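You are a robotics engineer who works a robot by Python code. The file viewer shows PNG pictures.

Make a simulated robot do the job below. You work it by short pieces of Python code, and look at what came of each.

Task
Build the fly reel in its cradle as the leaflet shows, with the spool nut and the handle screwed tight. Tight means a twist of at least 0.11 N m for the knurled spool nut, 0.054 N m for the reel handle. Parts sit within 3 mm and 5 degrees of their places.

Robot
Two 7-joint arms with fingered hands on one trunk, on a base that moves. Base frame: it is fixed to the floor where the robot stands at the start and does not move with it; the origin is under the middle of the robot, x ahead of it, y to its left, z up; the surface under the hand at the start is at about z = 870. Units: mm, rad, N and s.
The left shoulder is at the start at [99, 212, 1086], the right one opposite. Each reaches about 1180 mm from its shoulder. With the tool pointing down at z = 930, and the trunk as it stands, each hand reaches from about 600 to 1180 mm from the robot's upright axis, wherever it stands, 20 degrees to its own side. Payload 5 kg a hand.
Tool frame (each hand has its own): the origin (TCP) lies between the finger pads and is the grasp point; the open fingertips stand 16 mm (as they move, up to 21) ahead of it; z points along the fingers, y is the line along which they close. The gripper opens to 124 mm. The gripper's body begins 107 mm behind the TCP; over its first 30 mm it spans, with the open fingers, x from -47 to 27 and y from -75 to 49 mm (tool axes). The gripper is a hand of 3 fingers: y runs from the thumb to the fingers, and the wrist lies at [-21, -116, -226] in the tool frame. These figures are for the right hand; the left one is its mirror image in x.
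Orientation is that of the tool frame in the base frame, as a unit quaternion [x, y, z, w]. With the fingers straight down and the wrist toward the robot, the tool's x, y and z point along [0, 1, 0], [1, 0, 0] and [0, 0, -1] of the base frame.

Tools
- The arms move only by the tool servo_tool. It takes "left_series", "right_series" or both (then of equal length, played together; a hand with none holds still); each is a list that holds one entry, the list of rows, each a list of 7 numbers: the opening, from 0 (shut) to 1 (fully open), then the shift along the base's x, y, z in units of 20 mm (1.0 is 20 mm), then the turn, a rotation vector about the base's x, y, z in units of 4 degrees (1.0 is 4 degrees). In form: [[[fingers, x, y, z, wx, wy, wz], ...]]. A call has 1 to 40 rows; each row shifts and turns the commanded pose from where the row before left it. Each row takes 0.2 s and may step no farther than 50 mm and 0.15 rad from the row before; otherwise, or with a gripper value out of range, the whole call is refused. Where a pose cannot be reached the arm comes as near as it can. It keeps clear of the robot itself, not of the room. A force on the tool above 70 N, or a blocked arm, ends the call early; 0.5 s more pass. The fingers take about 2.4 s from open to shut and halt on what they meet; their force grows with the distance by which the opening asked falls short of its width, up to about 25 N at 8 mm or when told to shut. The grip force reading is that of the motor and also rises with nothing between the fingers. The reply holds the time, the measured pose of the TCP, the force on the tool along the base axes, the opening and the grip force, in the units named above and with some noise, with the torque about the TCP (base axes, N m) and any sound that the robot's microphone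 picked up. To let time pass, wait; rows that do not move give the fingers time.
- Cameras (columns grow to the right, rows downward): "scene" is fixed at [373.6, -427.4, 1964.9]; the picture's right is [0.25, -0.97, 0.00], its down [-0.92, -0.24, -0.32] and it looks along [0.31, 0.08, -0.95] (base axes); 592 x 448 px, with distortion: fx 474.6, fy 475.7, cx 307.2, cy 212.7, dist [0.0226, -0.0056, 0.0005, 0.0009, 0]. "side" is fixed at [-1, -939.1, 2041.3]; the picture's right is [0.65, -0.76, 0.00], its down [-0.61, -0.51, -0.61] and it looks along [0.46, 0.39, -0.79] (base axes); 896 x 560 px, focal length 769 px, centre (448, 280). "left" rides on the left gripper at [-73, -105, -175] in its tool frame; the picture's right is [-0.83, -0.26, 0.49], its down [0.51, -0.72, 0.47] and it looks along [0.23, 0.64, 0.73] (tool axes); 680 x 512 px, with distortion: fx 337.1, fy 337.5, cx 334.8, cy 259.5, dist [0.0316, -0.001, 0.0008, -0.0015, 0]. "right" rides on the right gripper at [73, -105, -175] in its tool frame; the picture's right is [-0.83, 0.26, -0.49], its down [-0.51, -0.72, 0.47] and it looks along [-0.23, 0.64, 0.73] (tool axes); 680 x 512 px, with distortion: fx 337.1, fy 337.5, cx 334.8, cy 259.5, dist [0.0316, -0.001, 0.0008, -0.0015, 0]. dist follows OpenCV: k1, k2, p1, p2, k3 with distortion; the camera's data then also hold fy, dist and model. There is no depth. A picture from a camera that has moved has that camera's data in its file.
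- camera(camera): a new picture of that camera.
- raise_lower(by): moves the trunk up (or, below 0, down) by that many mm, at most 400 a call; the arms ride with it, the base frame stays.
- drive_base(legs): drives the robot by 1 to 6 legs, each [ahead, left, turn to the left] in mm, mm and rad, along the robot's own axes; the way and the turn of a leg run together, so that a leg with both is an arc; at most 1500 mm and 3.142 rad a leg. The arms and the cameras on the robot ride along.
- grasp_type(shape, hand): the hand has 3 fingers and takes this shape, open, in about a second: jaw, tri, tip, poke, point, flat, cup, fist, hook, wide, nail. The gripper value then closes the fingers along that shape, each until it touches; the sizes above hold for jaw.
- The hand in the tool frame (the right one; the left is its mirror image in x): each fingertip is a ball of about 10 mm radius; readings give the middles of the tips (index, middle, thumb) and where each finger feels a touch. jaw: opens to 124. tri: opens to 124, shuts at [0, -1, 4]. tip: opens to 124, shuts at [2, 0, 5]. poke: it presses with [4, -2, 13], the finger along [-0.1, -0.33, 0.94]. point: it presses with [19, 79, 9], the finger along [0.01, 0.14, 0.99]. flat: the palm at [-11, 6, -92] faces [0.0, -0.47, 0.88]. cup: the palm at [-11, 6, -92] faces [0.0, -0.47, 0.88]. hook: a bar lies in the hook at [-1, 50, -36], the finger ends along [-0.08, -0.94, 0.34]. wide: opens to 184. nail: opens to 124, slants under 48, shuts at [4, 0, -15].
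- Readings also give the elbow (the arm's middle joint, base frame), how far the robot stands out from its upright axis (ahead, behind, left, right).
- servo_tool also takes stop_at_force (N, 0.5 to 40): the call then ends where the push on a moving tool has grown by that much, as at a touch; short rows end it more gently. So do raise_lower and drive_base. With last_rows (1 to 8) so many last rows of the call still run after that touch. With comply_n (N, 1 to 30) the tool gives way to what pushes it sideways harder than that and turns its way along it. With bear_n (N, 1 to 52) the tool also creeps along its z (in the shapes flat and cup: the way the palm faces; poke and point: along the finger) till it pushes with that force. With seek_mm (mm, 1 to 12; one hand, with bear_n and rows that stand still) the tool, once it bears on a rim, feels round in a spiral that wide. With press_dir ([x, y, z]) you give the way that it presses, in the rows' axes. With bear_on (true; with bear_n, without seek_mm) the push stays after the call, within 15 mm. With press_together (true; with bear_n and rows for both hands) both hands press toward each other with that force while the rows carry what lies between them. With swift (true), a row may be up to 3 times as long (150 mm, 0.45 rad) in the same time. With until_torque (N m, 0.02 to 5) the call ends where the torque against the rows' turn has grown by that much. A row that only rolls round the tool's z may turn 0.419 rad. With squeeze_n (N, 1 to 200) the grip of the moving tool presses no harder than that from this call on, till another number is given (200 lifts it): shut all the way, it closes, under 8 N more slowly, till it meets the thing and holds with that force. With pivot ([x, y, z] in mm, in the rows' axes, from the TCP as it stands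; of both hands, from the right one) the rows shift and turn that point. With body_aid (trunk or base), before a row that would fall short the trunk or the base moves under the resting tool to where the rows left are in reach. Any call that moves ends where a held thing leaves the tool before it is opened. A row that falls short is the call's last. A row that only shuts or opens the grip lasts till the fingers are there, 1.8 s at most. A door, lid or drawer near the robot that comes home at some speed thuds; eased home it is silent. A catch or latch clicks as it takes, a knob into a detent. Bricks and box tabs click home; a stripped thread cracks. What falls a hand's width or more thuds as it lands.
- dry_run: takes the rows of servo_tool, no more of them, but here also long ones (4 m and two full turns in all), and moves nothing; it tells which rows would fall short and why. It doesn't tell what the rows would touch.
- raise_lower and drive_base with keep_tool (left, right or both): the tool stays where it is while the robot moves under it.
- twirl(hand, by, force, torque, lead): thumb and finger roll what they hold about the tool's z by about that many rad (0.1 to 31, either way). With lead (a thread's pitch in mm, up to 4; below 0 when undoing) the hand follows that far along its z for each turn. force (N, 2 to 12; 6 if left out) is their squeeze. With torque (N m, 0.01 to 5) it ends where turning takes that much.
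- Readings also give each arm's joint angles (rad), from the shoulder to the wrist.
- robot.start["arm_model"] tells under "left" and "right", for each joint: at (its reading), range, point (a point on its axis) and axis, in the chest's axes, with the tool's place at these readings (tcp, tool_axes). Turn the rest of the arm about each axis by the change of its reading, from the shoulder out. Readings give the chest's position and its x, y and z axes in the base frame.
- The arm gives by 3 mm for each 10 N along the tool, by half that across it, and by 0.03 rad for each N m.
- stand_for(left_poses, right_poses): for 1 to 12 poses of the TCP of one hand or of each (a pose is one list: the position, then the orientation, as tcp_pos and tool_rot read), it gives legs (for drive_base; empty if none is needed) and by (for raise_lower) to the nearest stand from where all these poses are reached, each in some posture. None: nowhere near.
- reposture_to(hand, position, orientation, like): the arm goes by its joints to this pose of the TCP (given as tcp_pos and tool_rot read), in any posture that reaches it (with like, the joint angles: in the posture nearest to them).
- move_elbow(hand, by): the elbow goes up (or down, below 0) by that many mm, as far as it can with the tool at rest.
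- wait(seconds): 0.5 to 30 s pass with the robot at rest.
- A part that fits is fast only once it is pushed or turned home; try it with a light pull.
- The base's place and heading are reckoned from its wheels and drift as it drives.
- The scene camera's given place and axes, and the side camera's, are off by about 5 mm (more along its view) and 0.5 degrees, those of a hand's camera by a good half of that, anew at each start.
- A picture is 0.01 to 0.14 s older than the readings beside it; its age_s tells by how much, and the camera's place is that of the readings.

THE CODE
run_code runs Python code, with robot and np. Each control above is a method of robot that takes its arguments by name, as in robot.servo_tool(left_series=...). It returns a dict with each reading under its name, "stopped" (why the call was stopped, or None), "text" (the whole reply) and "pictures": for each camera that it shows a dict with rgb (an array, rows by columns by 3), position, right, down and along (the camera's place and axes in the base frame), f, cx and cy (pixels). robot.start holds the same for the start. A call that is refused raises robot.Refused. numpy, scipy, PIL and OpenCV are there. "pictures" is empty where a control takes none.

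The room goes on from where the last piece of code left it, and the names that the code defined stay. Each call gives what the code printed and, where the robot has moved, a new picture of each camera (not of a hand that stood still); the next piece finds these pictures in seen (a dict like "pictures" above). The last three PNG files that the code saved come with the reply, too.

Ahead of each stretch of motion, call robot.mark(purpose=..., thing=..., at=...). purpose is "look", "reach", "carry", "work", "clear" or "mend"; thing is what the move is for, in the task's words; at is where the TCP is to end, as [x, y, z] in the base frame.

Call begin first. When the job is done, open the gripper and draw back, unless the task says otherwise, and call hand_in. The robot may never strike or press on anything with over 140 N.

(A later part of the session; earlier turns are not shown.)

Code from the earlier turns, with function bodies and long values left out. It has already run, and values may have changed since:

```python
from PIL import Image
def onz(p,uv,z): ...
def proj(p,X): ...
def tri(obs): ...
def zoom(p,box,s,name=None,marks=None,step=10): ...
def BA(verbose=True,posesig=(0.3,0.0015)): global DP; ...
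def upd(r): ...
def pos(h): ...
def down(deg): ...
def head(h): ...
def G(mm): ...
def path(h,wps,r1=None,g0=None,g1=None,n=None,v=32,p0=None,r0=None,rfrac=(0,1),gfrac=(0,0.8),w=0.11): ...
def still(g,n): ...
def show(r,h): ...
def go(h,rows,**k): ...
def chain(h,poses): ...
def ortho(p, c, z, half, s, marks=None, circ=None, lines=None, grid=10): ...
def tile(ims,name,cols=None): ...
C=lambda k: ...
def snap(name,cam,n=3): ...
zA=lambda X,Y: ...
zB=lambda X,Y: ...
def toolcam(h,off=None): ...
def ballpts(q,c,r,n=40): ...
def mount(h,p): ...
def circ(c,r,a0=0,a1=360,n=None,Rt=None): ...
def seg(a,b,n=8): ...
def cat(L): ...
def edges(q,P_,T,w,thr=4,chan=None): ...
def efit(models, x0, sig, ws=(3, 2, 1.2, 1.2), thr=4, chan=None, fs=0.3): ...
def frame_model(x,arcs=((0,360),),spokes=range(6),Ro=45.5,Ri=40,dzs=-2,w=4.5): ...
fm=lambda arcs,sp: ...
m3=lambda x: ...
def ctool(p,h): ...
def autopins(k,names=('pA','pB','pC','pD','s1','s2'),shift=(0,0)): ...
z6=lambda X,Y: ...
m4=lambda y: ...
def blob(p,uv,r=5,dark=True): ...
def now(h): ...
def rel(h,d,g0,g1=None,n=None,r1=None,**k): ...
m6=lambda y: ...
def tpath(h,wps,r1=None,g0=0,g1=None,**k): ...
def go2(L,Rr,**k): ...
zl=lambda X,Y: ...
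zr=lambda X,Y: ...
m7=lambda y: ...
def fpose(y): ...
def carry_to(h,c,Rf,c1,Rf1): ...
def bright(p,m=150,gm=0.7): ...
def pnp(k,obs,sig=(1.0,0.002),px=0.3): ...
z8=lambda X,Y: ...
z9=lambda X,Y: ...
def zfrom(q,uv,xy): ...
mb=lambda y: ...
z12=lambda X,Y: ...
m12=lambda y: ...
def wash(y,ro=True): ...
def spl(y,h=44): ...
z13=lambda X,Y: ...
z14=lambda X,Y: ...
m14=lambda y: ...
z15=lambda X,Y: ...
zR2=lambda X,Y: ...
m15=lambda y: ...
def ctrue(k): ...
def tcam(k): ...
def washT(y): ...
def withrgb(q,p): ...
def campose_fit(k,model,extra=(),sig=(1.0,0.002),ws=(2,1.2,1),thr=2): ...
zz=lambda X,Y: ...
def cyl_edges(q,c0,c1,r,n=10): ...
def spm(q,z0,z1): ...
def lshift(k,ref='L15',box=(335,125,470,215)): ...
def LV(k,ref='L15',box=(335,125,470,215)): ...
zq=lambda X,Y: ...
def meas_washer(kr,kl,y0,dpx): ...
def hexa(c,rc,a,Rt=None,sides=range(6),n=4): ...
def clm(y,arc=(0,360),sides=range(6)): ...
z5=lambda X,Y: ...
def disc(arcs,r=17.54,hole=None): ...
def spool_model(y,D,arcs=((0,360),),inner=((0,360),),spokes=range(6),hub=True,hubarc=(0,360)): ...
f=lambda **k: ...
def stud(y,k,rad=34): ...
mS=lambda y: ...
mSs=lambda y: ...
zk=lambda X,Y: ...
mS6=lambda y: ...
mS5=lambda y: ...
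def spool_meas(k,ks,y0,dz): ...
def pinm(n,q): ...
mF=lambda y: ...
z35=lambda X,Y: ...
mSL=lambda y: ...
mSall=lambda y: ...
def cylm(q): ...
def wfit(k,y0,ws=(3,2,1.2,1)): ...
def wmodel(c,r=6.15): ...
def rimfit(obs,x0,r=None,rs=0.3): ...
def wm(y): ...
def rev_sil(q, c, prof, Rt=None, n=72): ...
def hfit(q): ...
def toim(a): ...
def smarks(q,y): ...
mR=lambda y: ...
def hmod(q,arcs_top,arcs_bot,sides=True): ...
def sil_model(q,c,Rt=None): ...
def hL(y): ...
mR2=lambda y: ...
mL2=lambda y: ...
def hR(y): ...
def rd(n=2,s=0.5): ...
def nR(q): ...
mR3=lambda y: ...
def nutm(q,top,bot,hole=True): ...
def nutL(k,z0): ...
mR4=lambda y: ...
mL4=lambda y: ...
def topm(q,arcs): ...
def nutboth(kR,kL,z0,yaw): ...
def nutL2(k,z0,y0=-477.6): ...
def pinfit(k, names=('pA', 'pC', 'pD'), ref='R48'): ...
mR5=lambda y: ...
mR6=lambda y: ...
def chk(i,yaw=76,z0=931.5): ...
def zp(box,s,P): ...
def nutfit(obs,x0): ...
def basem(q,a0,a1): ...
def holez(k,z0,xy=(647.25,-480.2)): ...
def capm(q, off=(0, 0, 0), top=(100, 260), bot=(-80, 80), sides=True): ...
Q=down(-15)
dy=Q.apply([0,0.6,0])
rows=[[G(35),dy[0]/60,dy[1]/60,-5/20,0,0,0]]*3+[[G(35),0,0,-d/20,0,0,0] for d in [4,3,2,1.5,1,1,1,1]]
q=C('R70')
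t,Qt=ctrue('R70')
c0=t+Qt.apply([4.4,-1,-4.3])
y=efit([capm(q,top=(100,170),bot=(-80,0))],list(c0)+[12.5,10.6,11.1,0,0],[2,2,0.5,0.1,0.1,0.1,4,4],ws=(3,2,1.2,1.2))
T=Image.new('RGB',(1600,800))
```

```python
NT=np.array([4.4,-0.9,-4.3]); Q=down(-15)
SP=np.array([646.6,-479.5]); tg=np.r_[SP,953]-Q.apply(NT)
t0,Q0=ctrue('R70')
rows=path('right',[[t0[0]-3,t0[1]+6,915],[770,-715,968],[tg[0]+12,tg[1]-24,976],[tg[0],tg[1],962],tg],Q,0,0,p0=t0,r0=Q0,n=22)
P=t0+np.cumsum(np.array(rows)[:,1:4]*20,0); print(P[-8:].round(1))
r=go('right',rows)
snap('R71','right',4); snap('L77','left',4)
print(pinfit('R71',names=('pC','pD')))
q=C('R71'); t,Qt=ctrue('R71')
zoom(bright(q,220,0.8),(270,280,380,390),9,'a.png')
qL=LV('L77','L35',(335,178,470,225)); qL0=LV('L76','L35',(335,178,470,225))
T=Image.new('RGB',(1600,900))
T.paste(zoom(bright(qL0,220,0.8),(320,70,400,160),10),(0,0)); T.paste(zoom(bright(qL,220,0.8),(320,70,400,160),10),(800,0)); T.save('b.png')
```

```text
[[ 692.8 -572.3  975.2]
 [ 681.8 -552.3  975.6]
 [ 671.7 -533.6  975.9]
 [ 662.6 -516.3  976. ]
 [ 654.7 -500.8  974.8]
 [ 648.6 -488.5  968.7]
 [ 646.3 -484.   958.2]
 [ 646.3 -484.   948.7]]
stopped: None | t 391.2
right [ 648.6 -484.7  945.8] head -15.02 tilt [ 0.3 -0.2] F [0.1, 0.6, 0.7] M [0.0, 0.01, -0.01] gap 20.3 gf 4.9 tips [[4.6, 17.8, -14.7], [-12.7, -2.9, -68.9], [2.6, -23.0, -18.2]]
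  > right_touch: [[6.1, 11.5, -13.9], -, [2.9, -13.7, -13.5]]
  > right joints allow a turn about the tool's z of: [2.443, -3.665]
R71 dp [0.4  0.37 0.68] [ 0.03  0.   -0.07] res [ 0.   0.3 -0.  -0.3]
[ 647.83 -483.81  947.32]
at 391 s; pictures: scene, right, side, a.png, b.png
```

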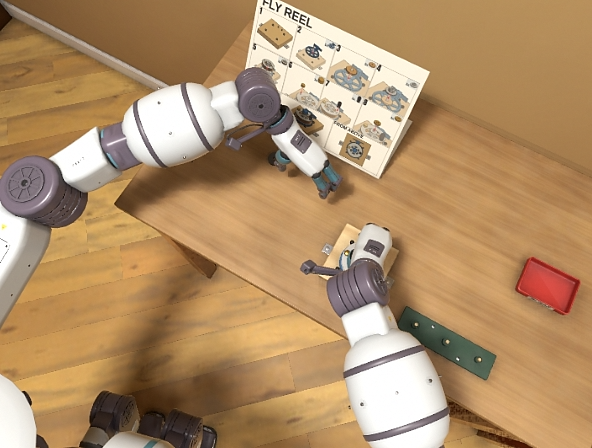

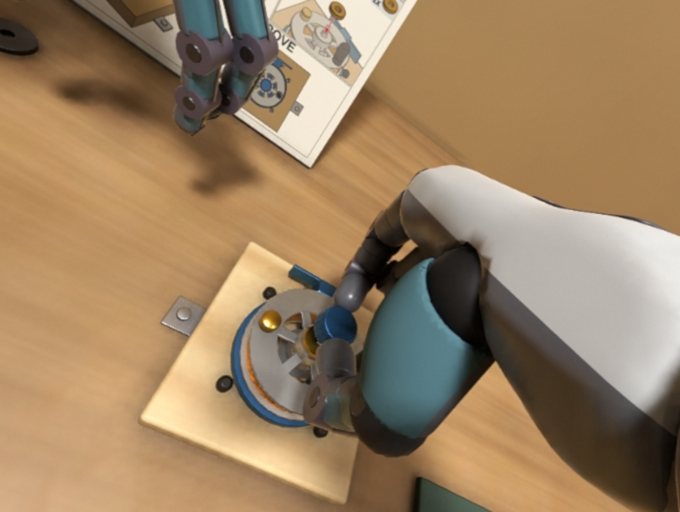

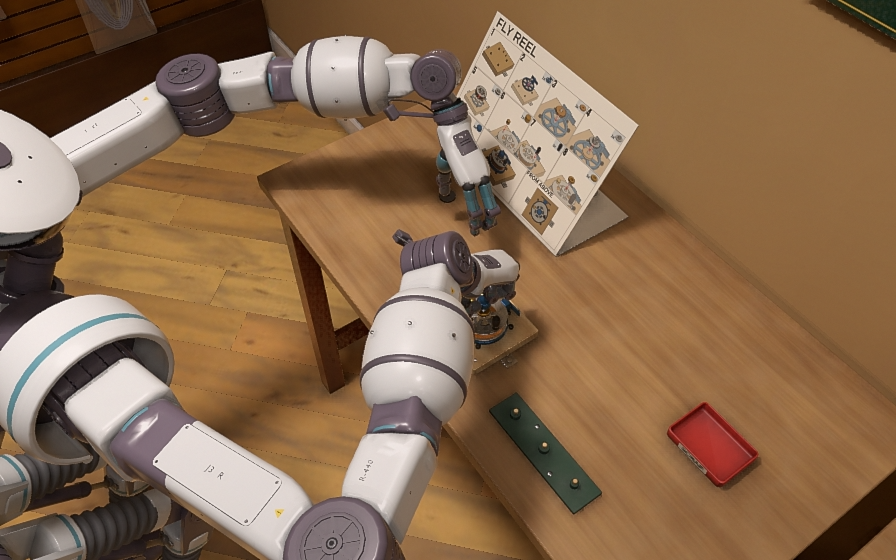

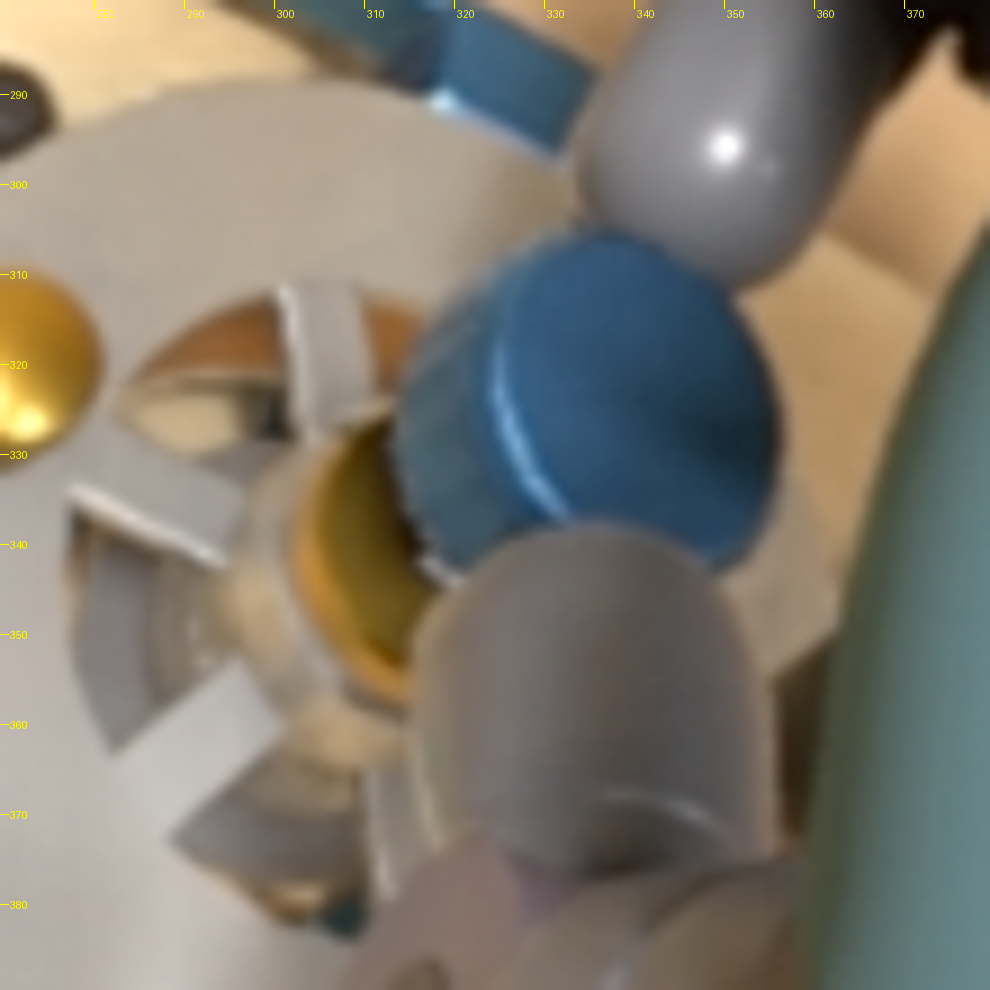

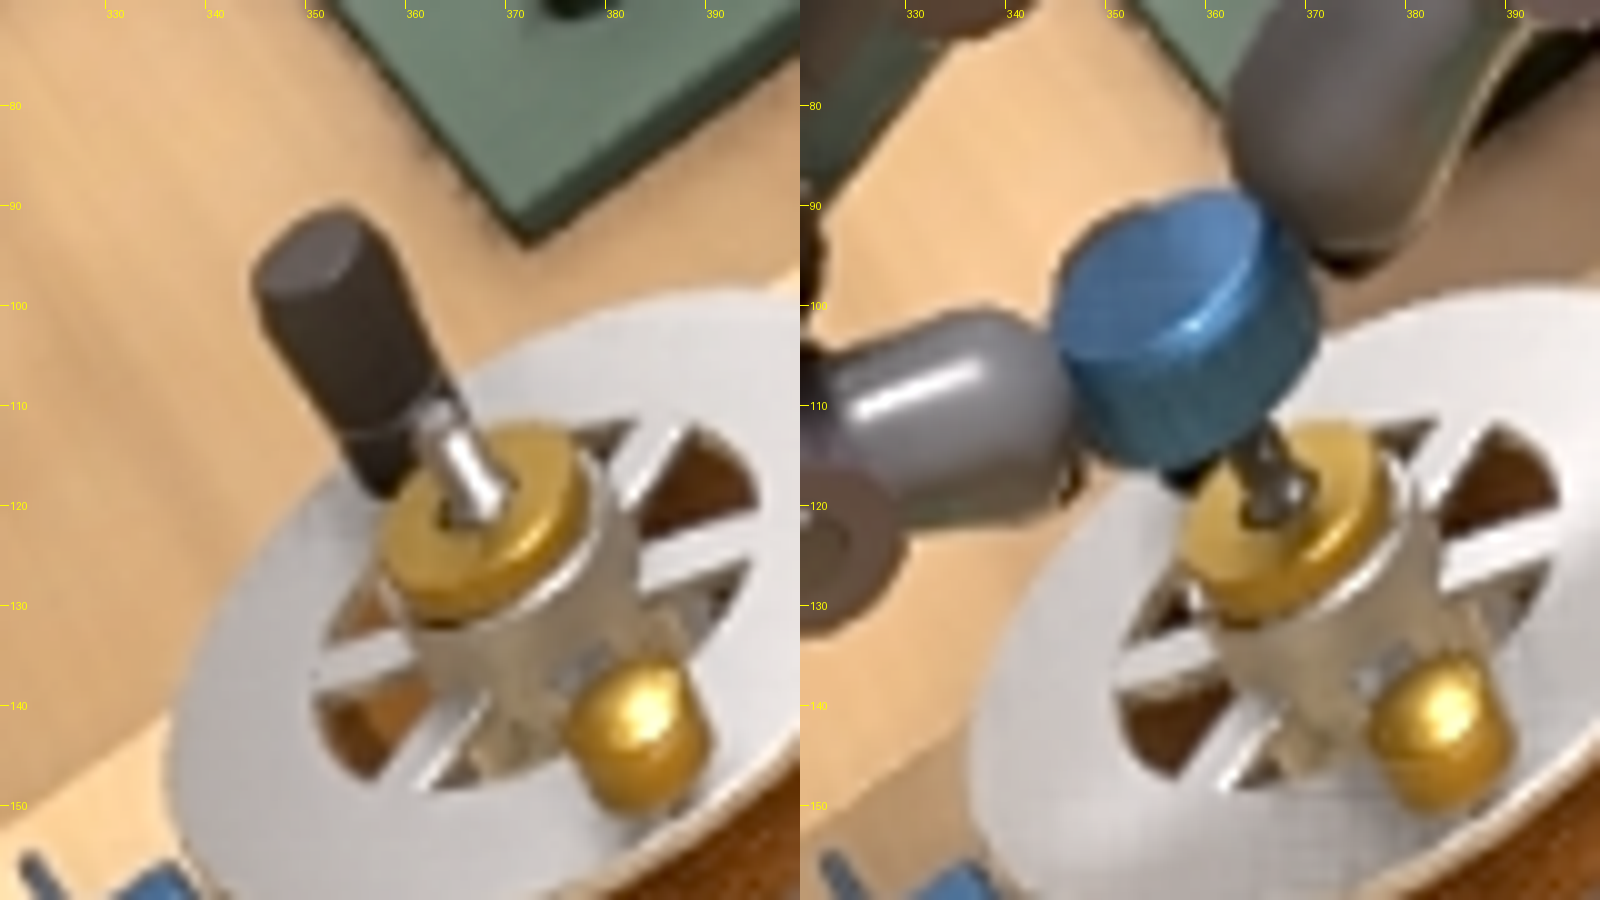

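```python
qR=C('R71'); t,Qt=ctrue('R71'); c0=t+Qt.apply(NT); print('pred',c0)
mR=capm(qR,top=(100,170),bot=(-80,0),sides=False); mL=capm(qL,top=(110,250),bot=(-80,80),sides=True)
y=efit([mR,mL],list(c0)+[12.5,10.6,11.1,0,0],[2,2,2,0.2,0.2,0.2,5,5],ws=(3,2,1.2,1.2))
print('in tool',Qt.inv().apply(y[:3]-t))
tipL=(362.9,110.9)
tip,*rest=tri([(qL0,tipL),(C('R65'),(335.0,332.6))]) if False else (None,)
# brass ring in both views
rR=nutm(qR,[(-70,20)],[(-60,30)],hole=False); rL=nutm(qL,[(-150,-100),(100,140)],[(-70,60)],hole=False)
yr=efit([rR,rL],[646.8,-479.5,930.7,0,0,4.3],[2,2,1,0.2,0.2,0.1],ws=(2,1.2,1.2))
T=Image.new('RGB',(1600,900))
T.paste(zoom(bright(qR,220,0.8),(290,285,370,375),10,marks=list(proj(qR,capm(qR)[1](y)[0]))+list(proj(qR,rR[1](yr)[0]))),(0,0))
T.paste(zoom(bright(qL,220,0.8),(320,70,400,160),10,marks=list(proj(qL,mL[1](y)[0]))+list(proj(qL,rL[1](yr)[0]))),(800,0)); T.save('a.png')
print('tip L',onz(qL0,tipL,945),'tip R',onz(C('R65'),(335.0,332.6),945))
```

```text
pred [ 648.08 -479.31  951.61]
fit [ 647.69 -478.98  952.06   12.75   10.6    10.98   -0.86    1.11] +- [0.24 0.23 0.23 0.19 0.19 0.22 1.63 1.64] n 53 med|r| 0.18
in tool [ 4.62 -1.36 -4.75]
fit [ 647.16 -479.65  930.28   -0.07   -0.05    4.3 ] +- [0.12 0.16 0.18 0.24 0.22 0.1 ] n 46 med|r| 0.38
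tip L [ 646.5  -480.93  945.  ] tip R [ 646.19 -479.54  945.  ]
at 391 s; pictures: a.png
```

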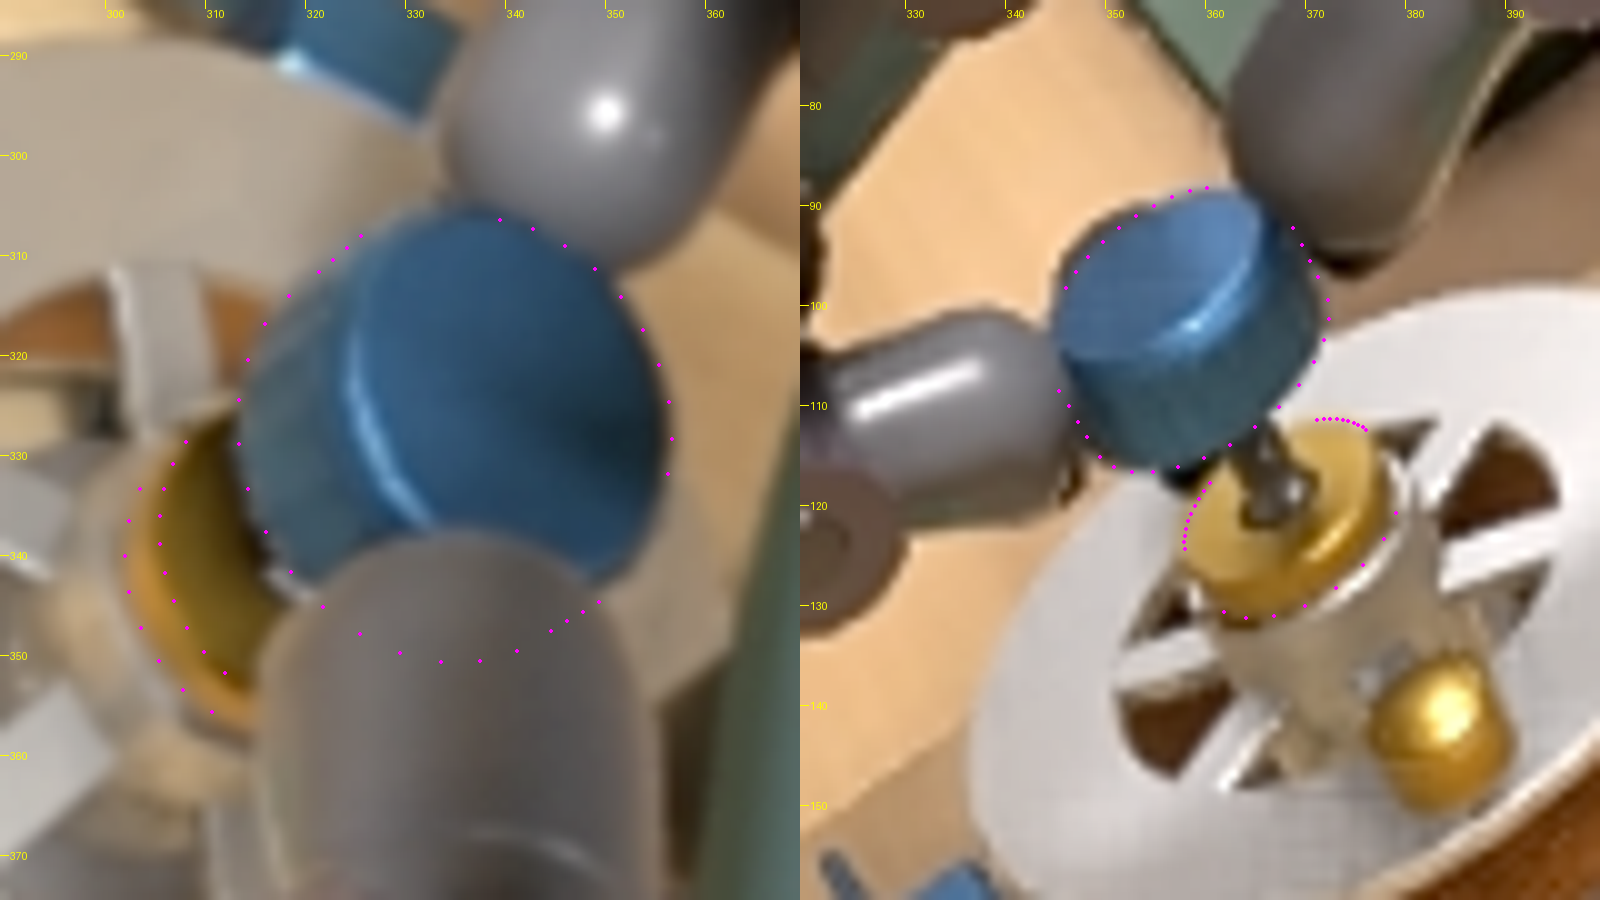

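```python
rows=[[0,-0.6/20,-0.5/20,-2/20,0,0,0],[0,-0.4/20,-0.3/20,-2/20,0,0,0],[0,0,0,-1.5/20,0,0,0]]
r=go('right',rows,stop_at_force=2)
def capfit(i,z):
    kR,kL='R%d'%i,'L%d'%(i+6)
    snap(kR,'right',4); snap(kL,'left',4)
    pinfit(kR,names=('pC','pD')); qR=C(kR); t,Qt=ctrue(kR); qL=LV(kL,'L35',(335,178,470,225))
    c0=np.array([647,-479.7,z]); print('tool',t,'pred',t+Qt.apply([4.6,-1.3,-4.7]))
    mR=capm(qR,top=(100,170),bot=(-80,0),sides=False); mL=capm(qL,top=(110,250),bot=(-80,80),sides=True)
    y=efit([mR,mL],list(c0)+[12.6,10.6,11.0,0,0],[2,2,2,0.1,0.1,0.1,5,5],ws=(3,2,1.2,1.2))
    print('in tool',Qt.inv().apply(y[:3]-t))
    T=Image.new('RGB',(1600,900))
    T.paste(zoom(bright(qR,220,0.8),(290,285,370,375),10,marks=list(proj(qR,capm(qR)[1](y)[0]))),(0,0))
    T.paste(zoom(bright(qL,220,0.8),(320,70,400,160),10,marks=list(proj(qL,mL[1](y)[0]))),(800,0)); T.save('a.png')
    return y
y=capfit(72,946.6)
```

```text
stopped: None | t 392.1
right [ 646.3 -484.7  941.7] head -15.02 tilt [ 0.23 -0.11] F [-0.4, 0.1, -0.3] M [-0.01, -0.01, 0.02] gap 20.3 gf 5.1 tips [[4.6, 17.8, -14.7], [-12.7, -2.9, -68.9], [2.6, -23.0, -18.2]]
  > right_touch: [[6.0, 11.7, -14.6], -, [2.6, -14.5, -14.0]]
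  > right joints allow a turn about the tool's z of: [2.443, -3.665]
R72 dp [0.82 1.   1.  ] [ 0.02  0.01 -0.12] res [ 0.1  0.5 -0.  -0.4]
tool [ 646.68 -483.64  943.3 ] pred [ 646.59 -478.86  947.99]
fit [ 647.02 -479.06  947.08   12.57   10.62   11.34   -0.88   -0.59] +- [0.16 0.2  0.15 0.1  0.11 0.18 0.95 1.15] n 56 med|r| 0.11
in tool [ 4.52 -0.83 -3.78]
at 392 s; pictures: scene, right, side, a.png
```

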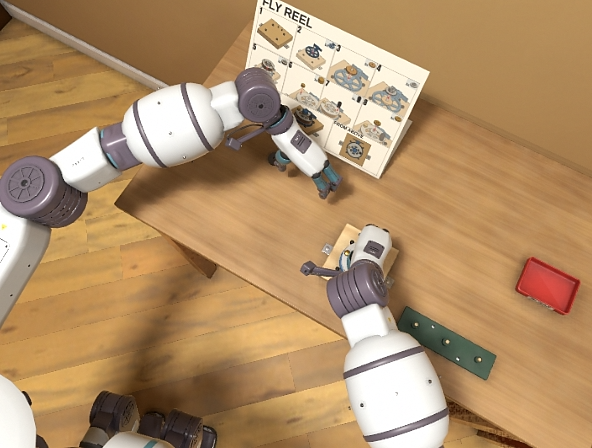

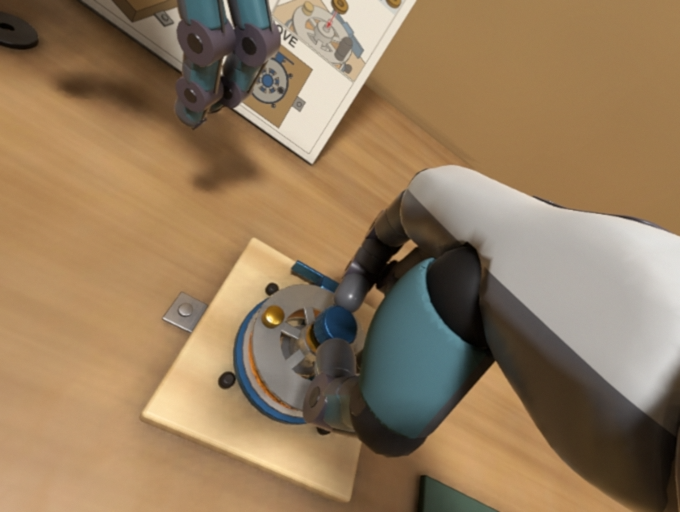

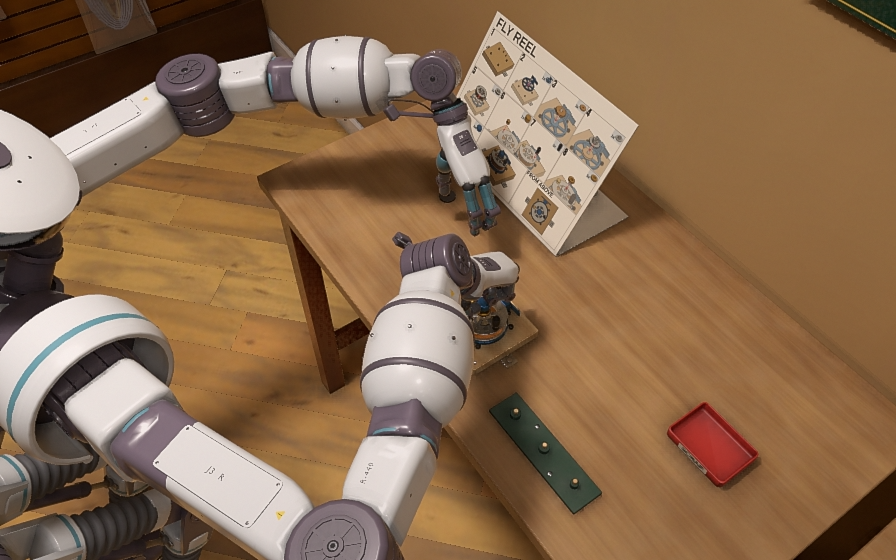

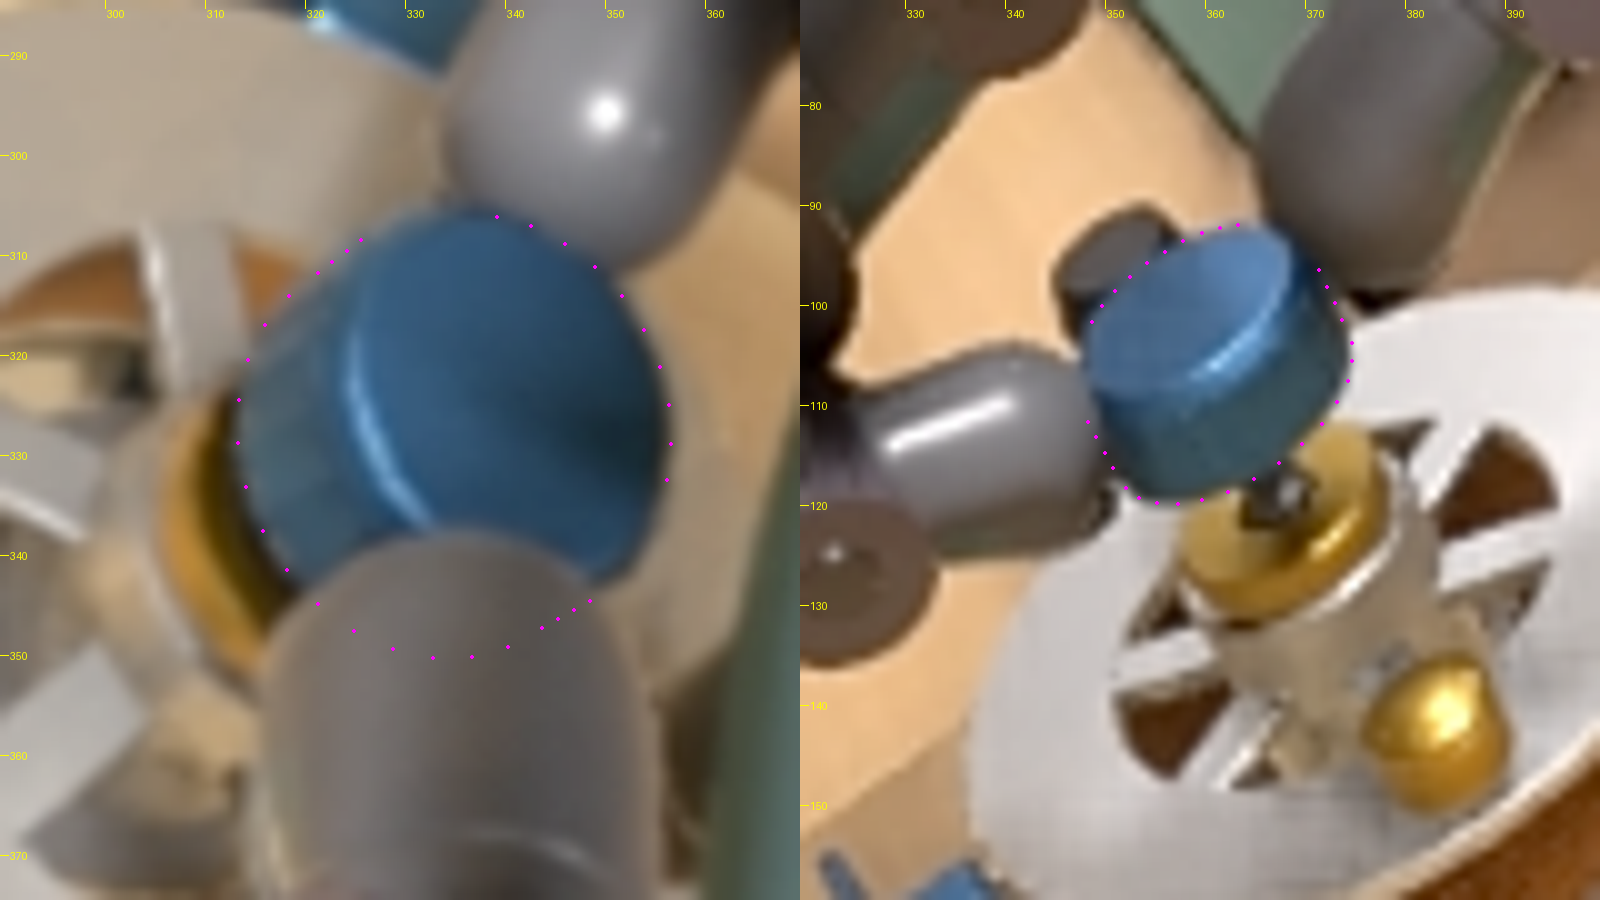

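```python
rows=[[0,-0.2/20,-0.6/20,-1/20,0,0,0]]+[[0,0,0,-0.8/20,0,0,0]]*13
r=go('right',rows,stop_at_force=1.5)
y=capfit(73,pos('right')[2]+5.5)
```

```text
stopped: stopped in row 12 (right hand): the force on the tool changed by as much as was asked; the commanded pose now lies on the row's line, as far along as the tool got | t 395.1
right [ 645.3 -485.3  934.2] head -15.02 tilt [ 0.23 -0.11] F [-0.4, 0.1, 0.8] M [0.01, 0.01, -0.03] gap 20.4 gf 5.1 tips [[4.6, 17.8, -14.7], [-12.7, -2.9, -68.9], [2.6, -23.0, -18.2]]
  > right_touch: [[6.3, 10.2, -14.4], -, [2.7, -14.0, -14.6]]
  > right joints allow a turn about the tool's z of: [2.443, -3.665]
  > stopped in row 12 (right hand): the force on the tool changed by as much as was asked; the commanded pose now lies on the row's line, as far along as the tool got
R73 dp [ 0.61  0.84 -0.  ] [ 0.02 -0.01 -0.19] res [-0.1  0.6  0.2 -0.6]
tool [ 646.67 -484.63  935.59] pred [ 646.58 -479.84  940.28]
fit [ 646.83 -480.11  939.1    12.61   11.74   11.     -3.     -5.17] +- [0.18 0.21 0.24 0.09 0.33 0.1  1.48 1.7 ] n 56 med|r| 0.15
in tool [ 4.41 -1.   -3.52]
at 395 s; pictures: scene, right, side, a.png
```

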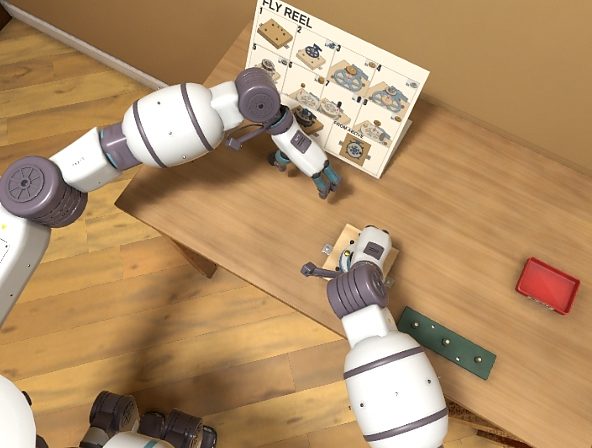

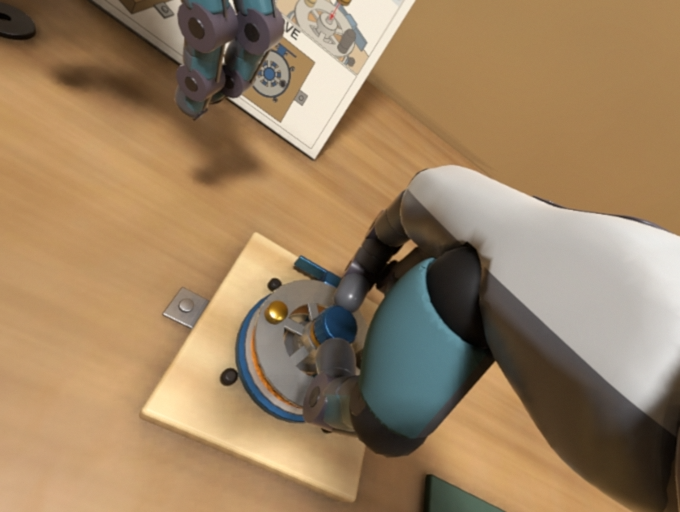

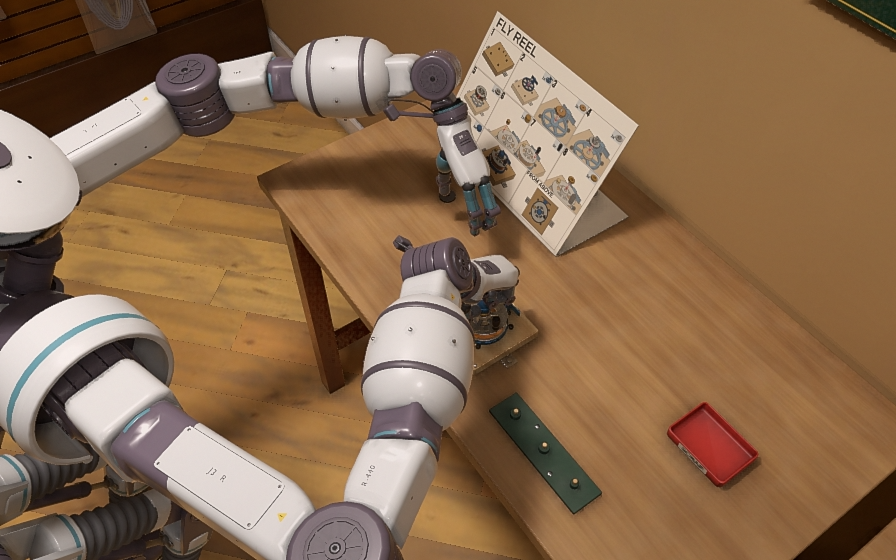

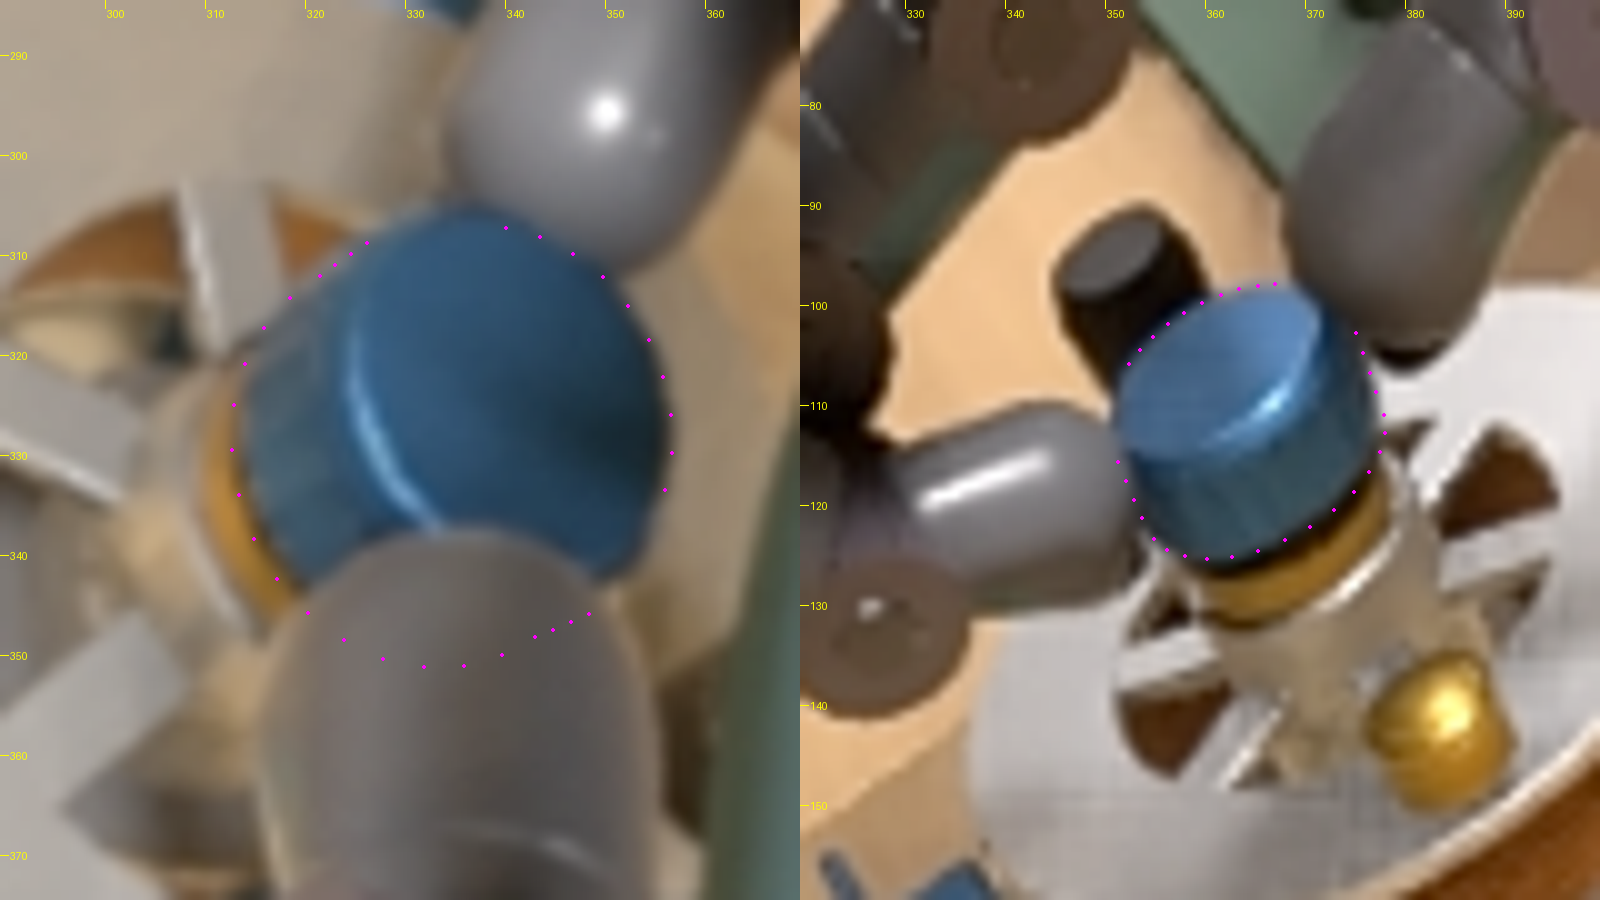

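```python
robot.mark(purpose='work',thing='knurled spool nut (blue)',at=[646.5,-484.5,926.5])
d=Q.apply([0.8,0.8,0])
r=go('right',[[G(28),0,0,0,0,0,0],[G(28),d[0]/40,d[1]/40,-2.5/20,0,0,0],[G(28),d[0]/40,d[1]/40,-2.7/20,0,0,0]])
y=capfit(74,939.5)
```

```text
stopped: None | t 396.7
right [ 645.8 -484.3  928.6] head -15.02 tilt [ 0.23 -0.11] F [0.0, 0.6, -0.1] M [0.02, 0.01, -0.02] gap 27.9 gf 0.1 tips [[3.9, 23.8, -15.3], [-13.0, -3.6, -58.2], [3.2, -24.2, -17.4]]
  > right_touch: [-, -, [3.0, -14.0, -17.3]]
  > right joints allow a turn about the tool's z of: [2.443, -3.665]
R74 dp [-1.94  3.2   9.35] [ 0.04 -0.15 -0.11] res [ 0.2  2.7 -0.3 -1.2]
tool [ 650.95 -486.15  920.17] pred [ 650.86 -481.38  924.87]
fit [ 647.38 -478.28  941.13   12.68   10.61   11.01   -2.91    0.28] +- [0.16 0.15 0.17 0.09 0.1  0.09 1.1  1.48] n 52 med|r| 0.14
in tool [  6.73  -5.42 -20.97]
at 397 s; pictures: scene, right, side, a.png
```

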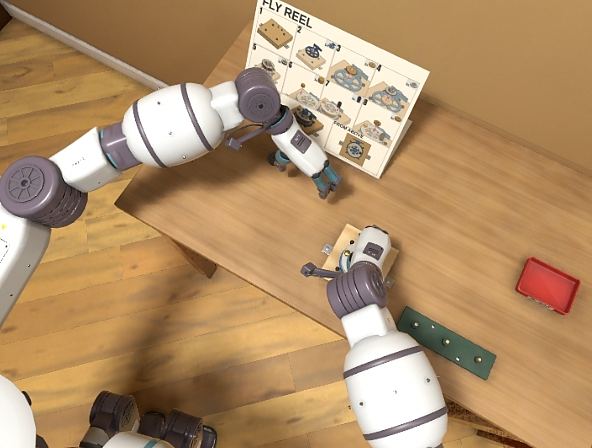

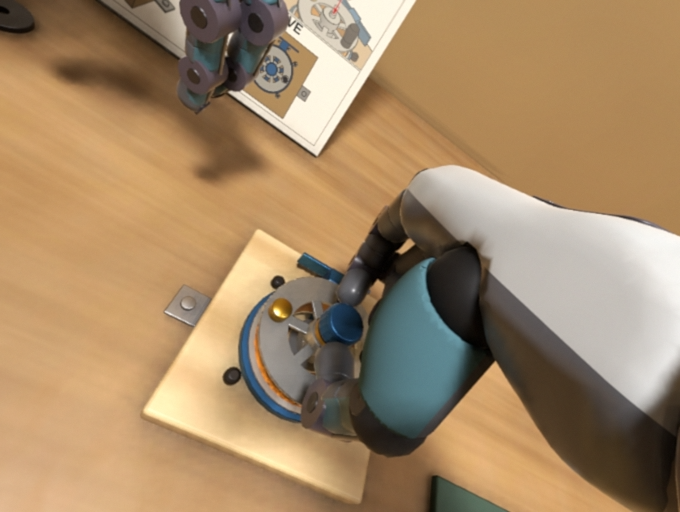

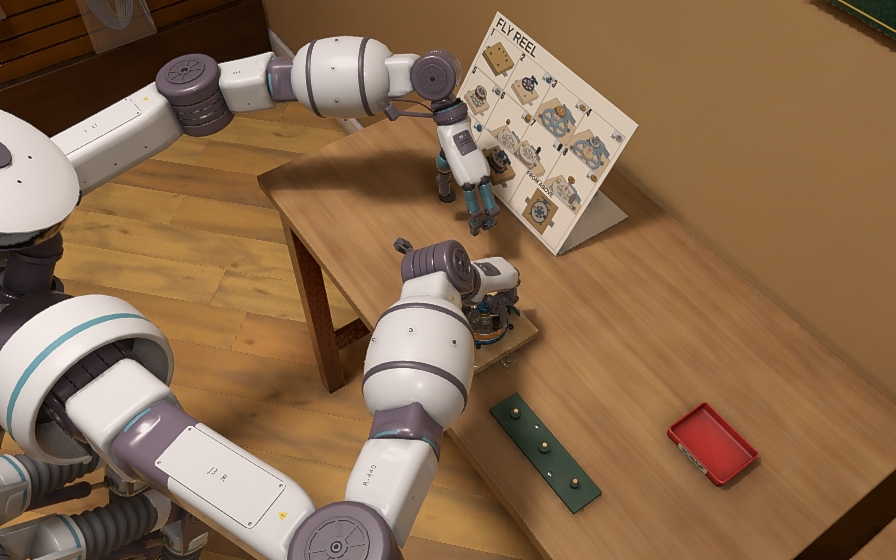

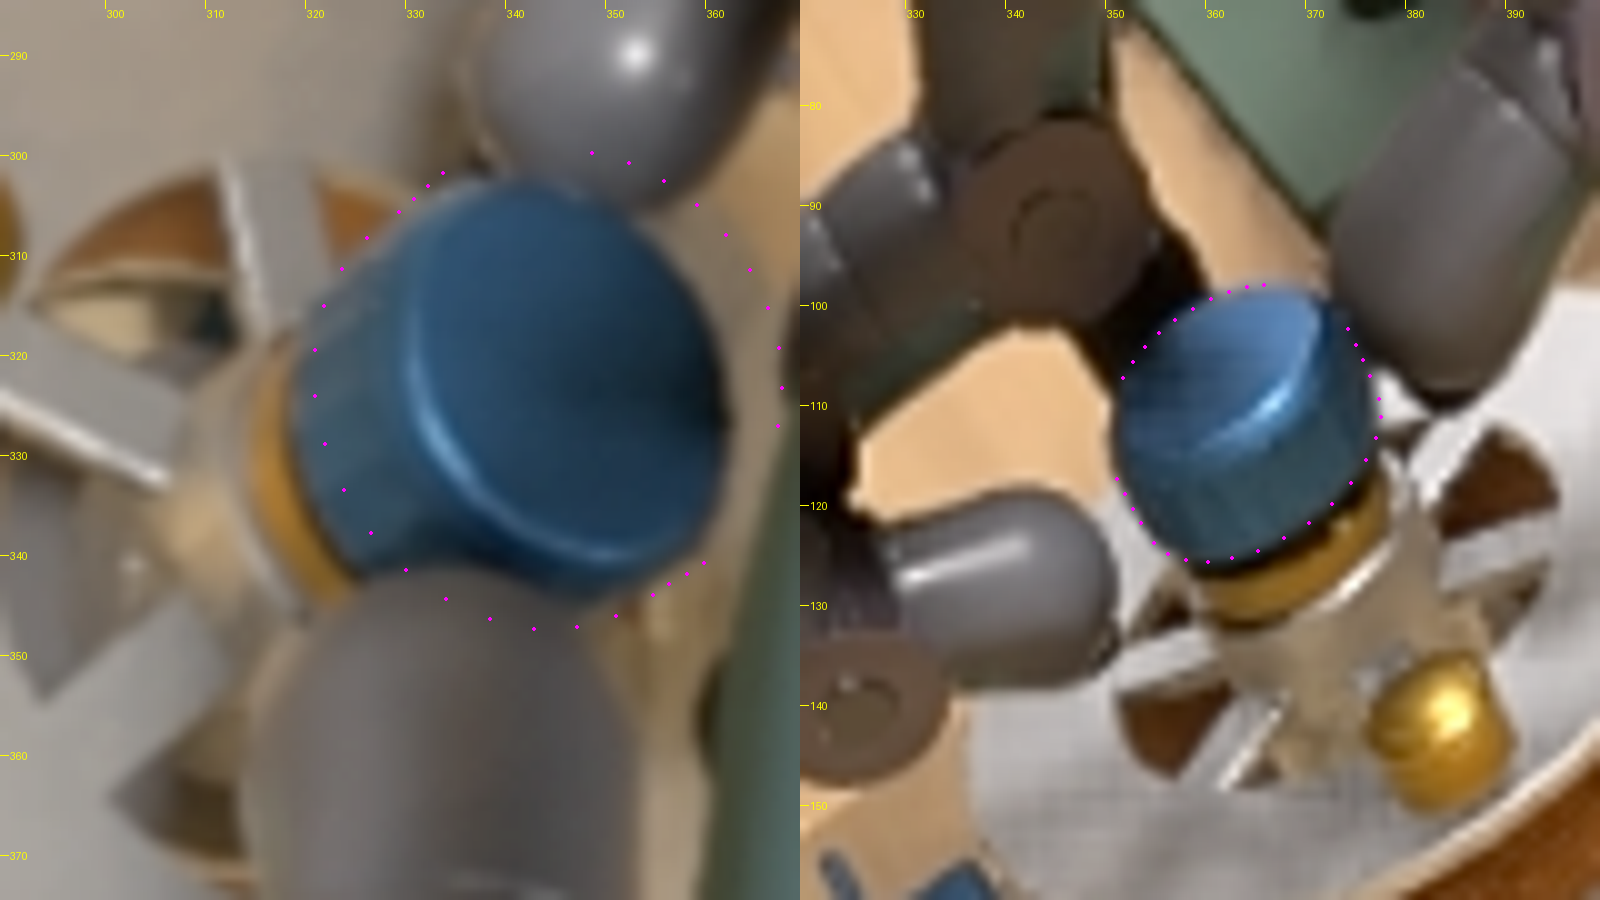

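```python
DP.pop('R74',None)
r=upd(robot.twirl(hand='right',by=12,force=6,torque=0.06,lead=1.25)); show(r,'right')
def capL(i,z,xy=(646.8,-480.0)):
    kR,kL='R%d'%i,'L%d'%(i+6)
    snap(kR,'right',4); snap(kL,'left',4)
    qR=C(kR); qL=LV(kL,'L35',(335,178,470,225))
    mL=capm(qL,top=(110,250),bot=(-80,80),sides=True)
    y=efit([mL],[xy[0],xy[1],z,12.6,10.6,11.1,0,0],[1,0.05,3,0.02,0.02,0.02,0.2,0.2],ws=(2.5,2,1.2,1.2))
    T=Image.new('RGB',(1600,900))
    T.paste(zoom(bright(qR,220,0.8),(290,285,370,375),10),(0,0))
    T.paste(zoom(bright(qL,220,0.8),(320,70,400,160),10,marks=list(proj(qL,mL[1](y)[0]))),(800,0)); T.save('a.png')
    return y
qL=LV('L80','L35',(335,178,470,225)); efit([capm(qL,top=(110,250))],[646.8,-480,939.5,12.6,10.6,11.1,0,0],[1,0.05,3,0.02,0.02,0.02,0.2,0.2],ws=(2.5,2,1.2,1.2))
y=capL(75,937.5)
```

```text
stopped: None | t 442.7
right [ 646.1 -484.8  926.9] head -15.02 tilt [ 0.23 -0.11] F [-0.5, 0.8, 0.3] M [0.01, -0.04, -0.01] gap 27.5 gf 0.0 tips [[12.8, 23.1, -13.9], [-13.2, -2.5, -58.5], [-4.5, -24.2, -17.1]]
  > left_mean force: [-0.26, 0.08, -0.28]
  > right_mean force: [-0.52, 0.31, -0.02]
  > fingers rolled: 11.956
  > strokes: 22
fit [ 646.81 -480.    939.69   12.61   10.6    11.1    -0.15    0.04] +- [0.13 0.05 0.2  0.03 0.02 0.02 0.49 0.21] n 31 med|r| 0.26
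fit [ 646.22 -480.    936.47   12.61   10.6    11.1    -0.1     0.03] +- [0.13 0.05 0.16 0.02 0.02 0.02 0.29 0.21] n 31 med|r| 0.22
at 443 s; pictures: scene, side, a.png
```

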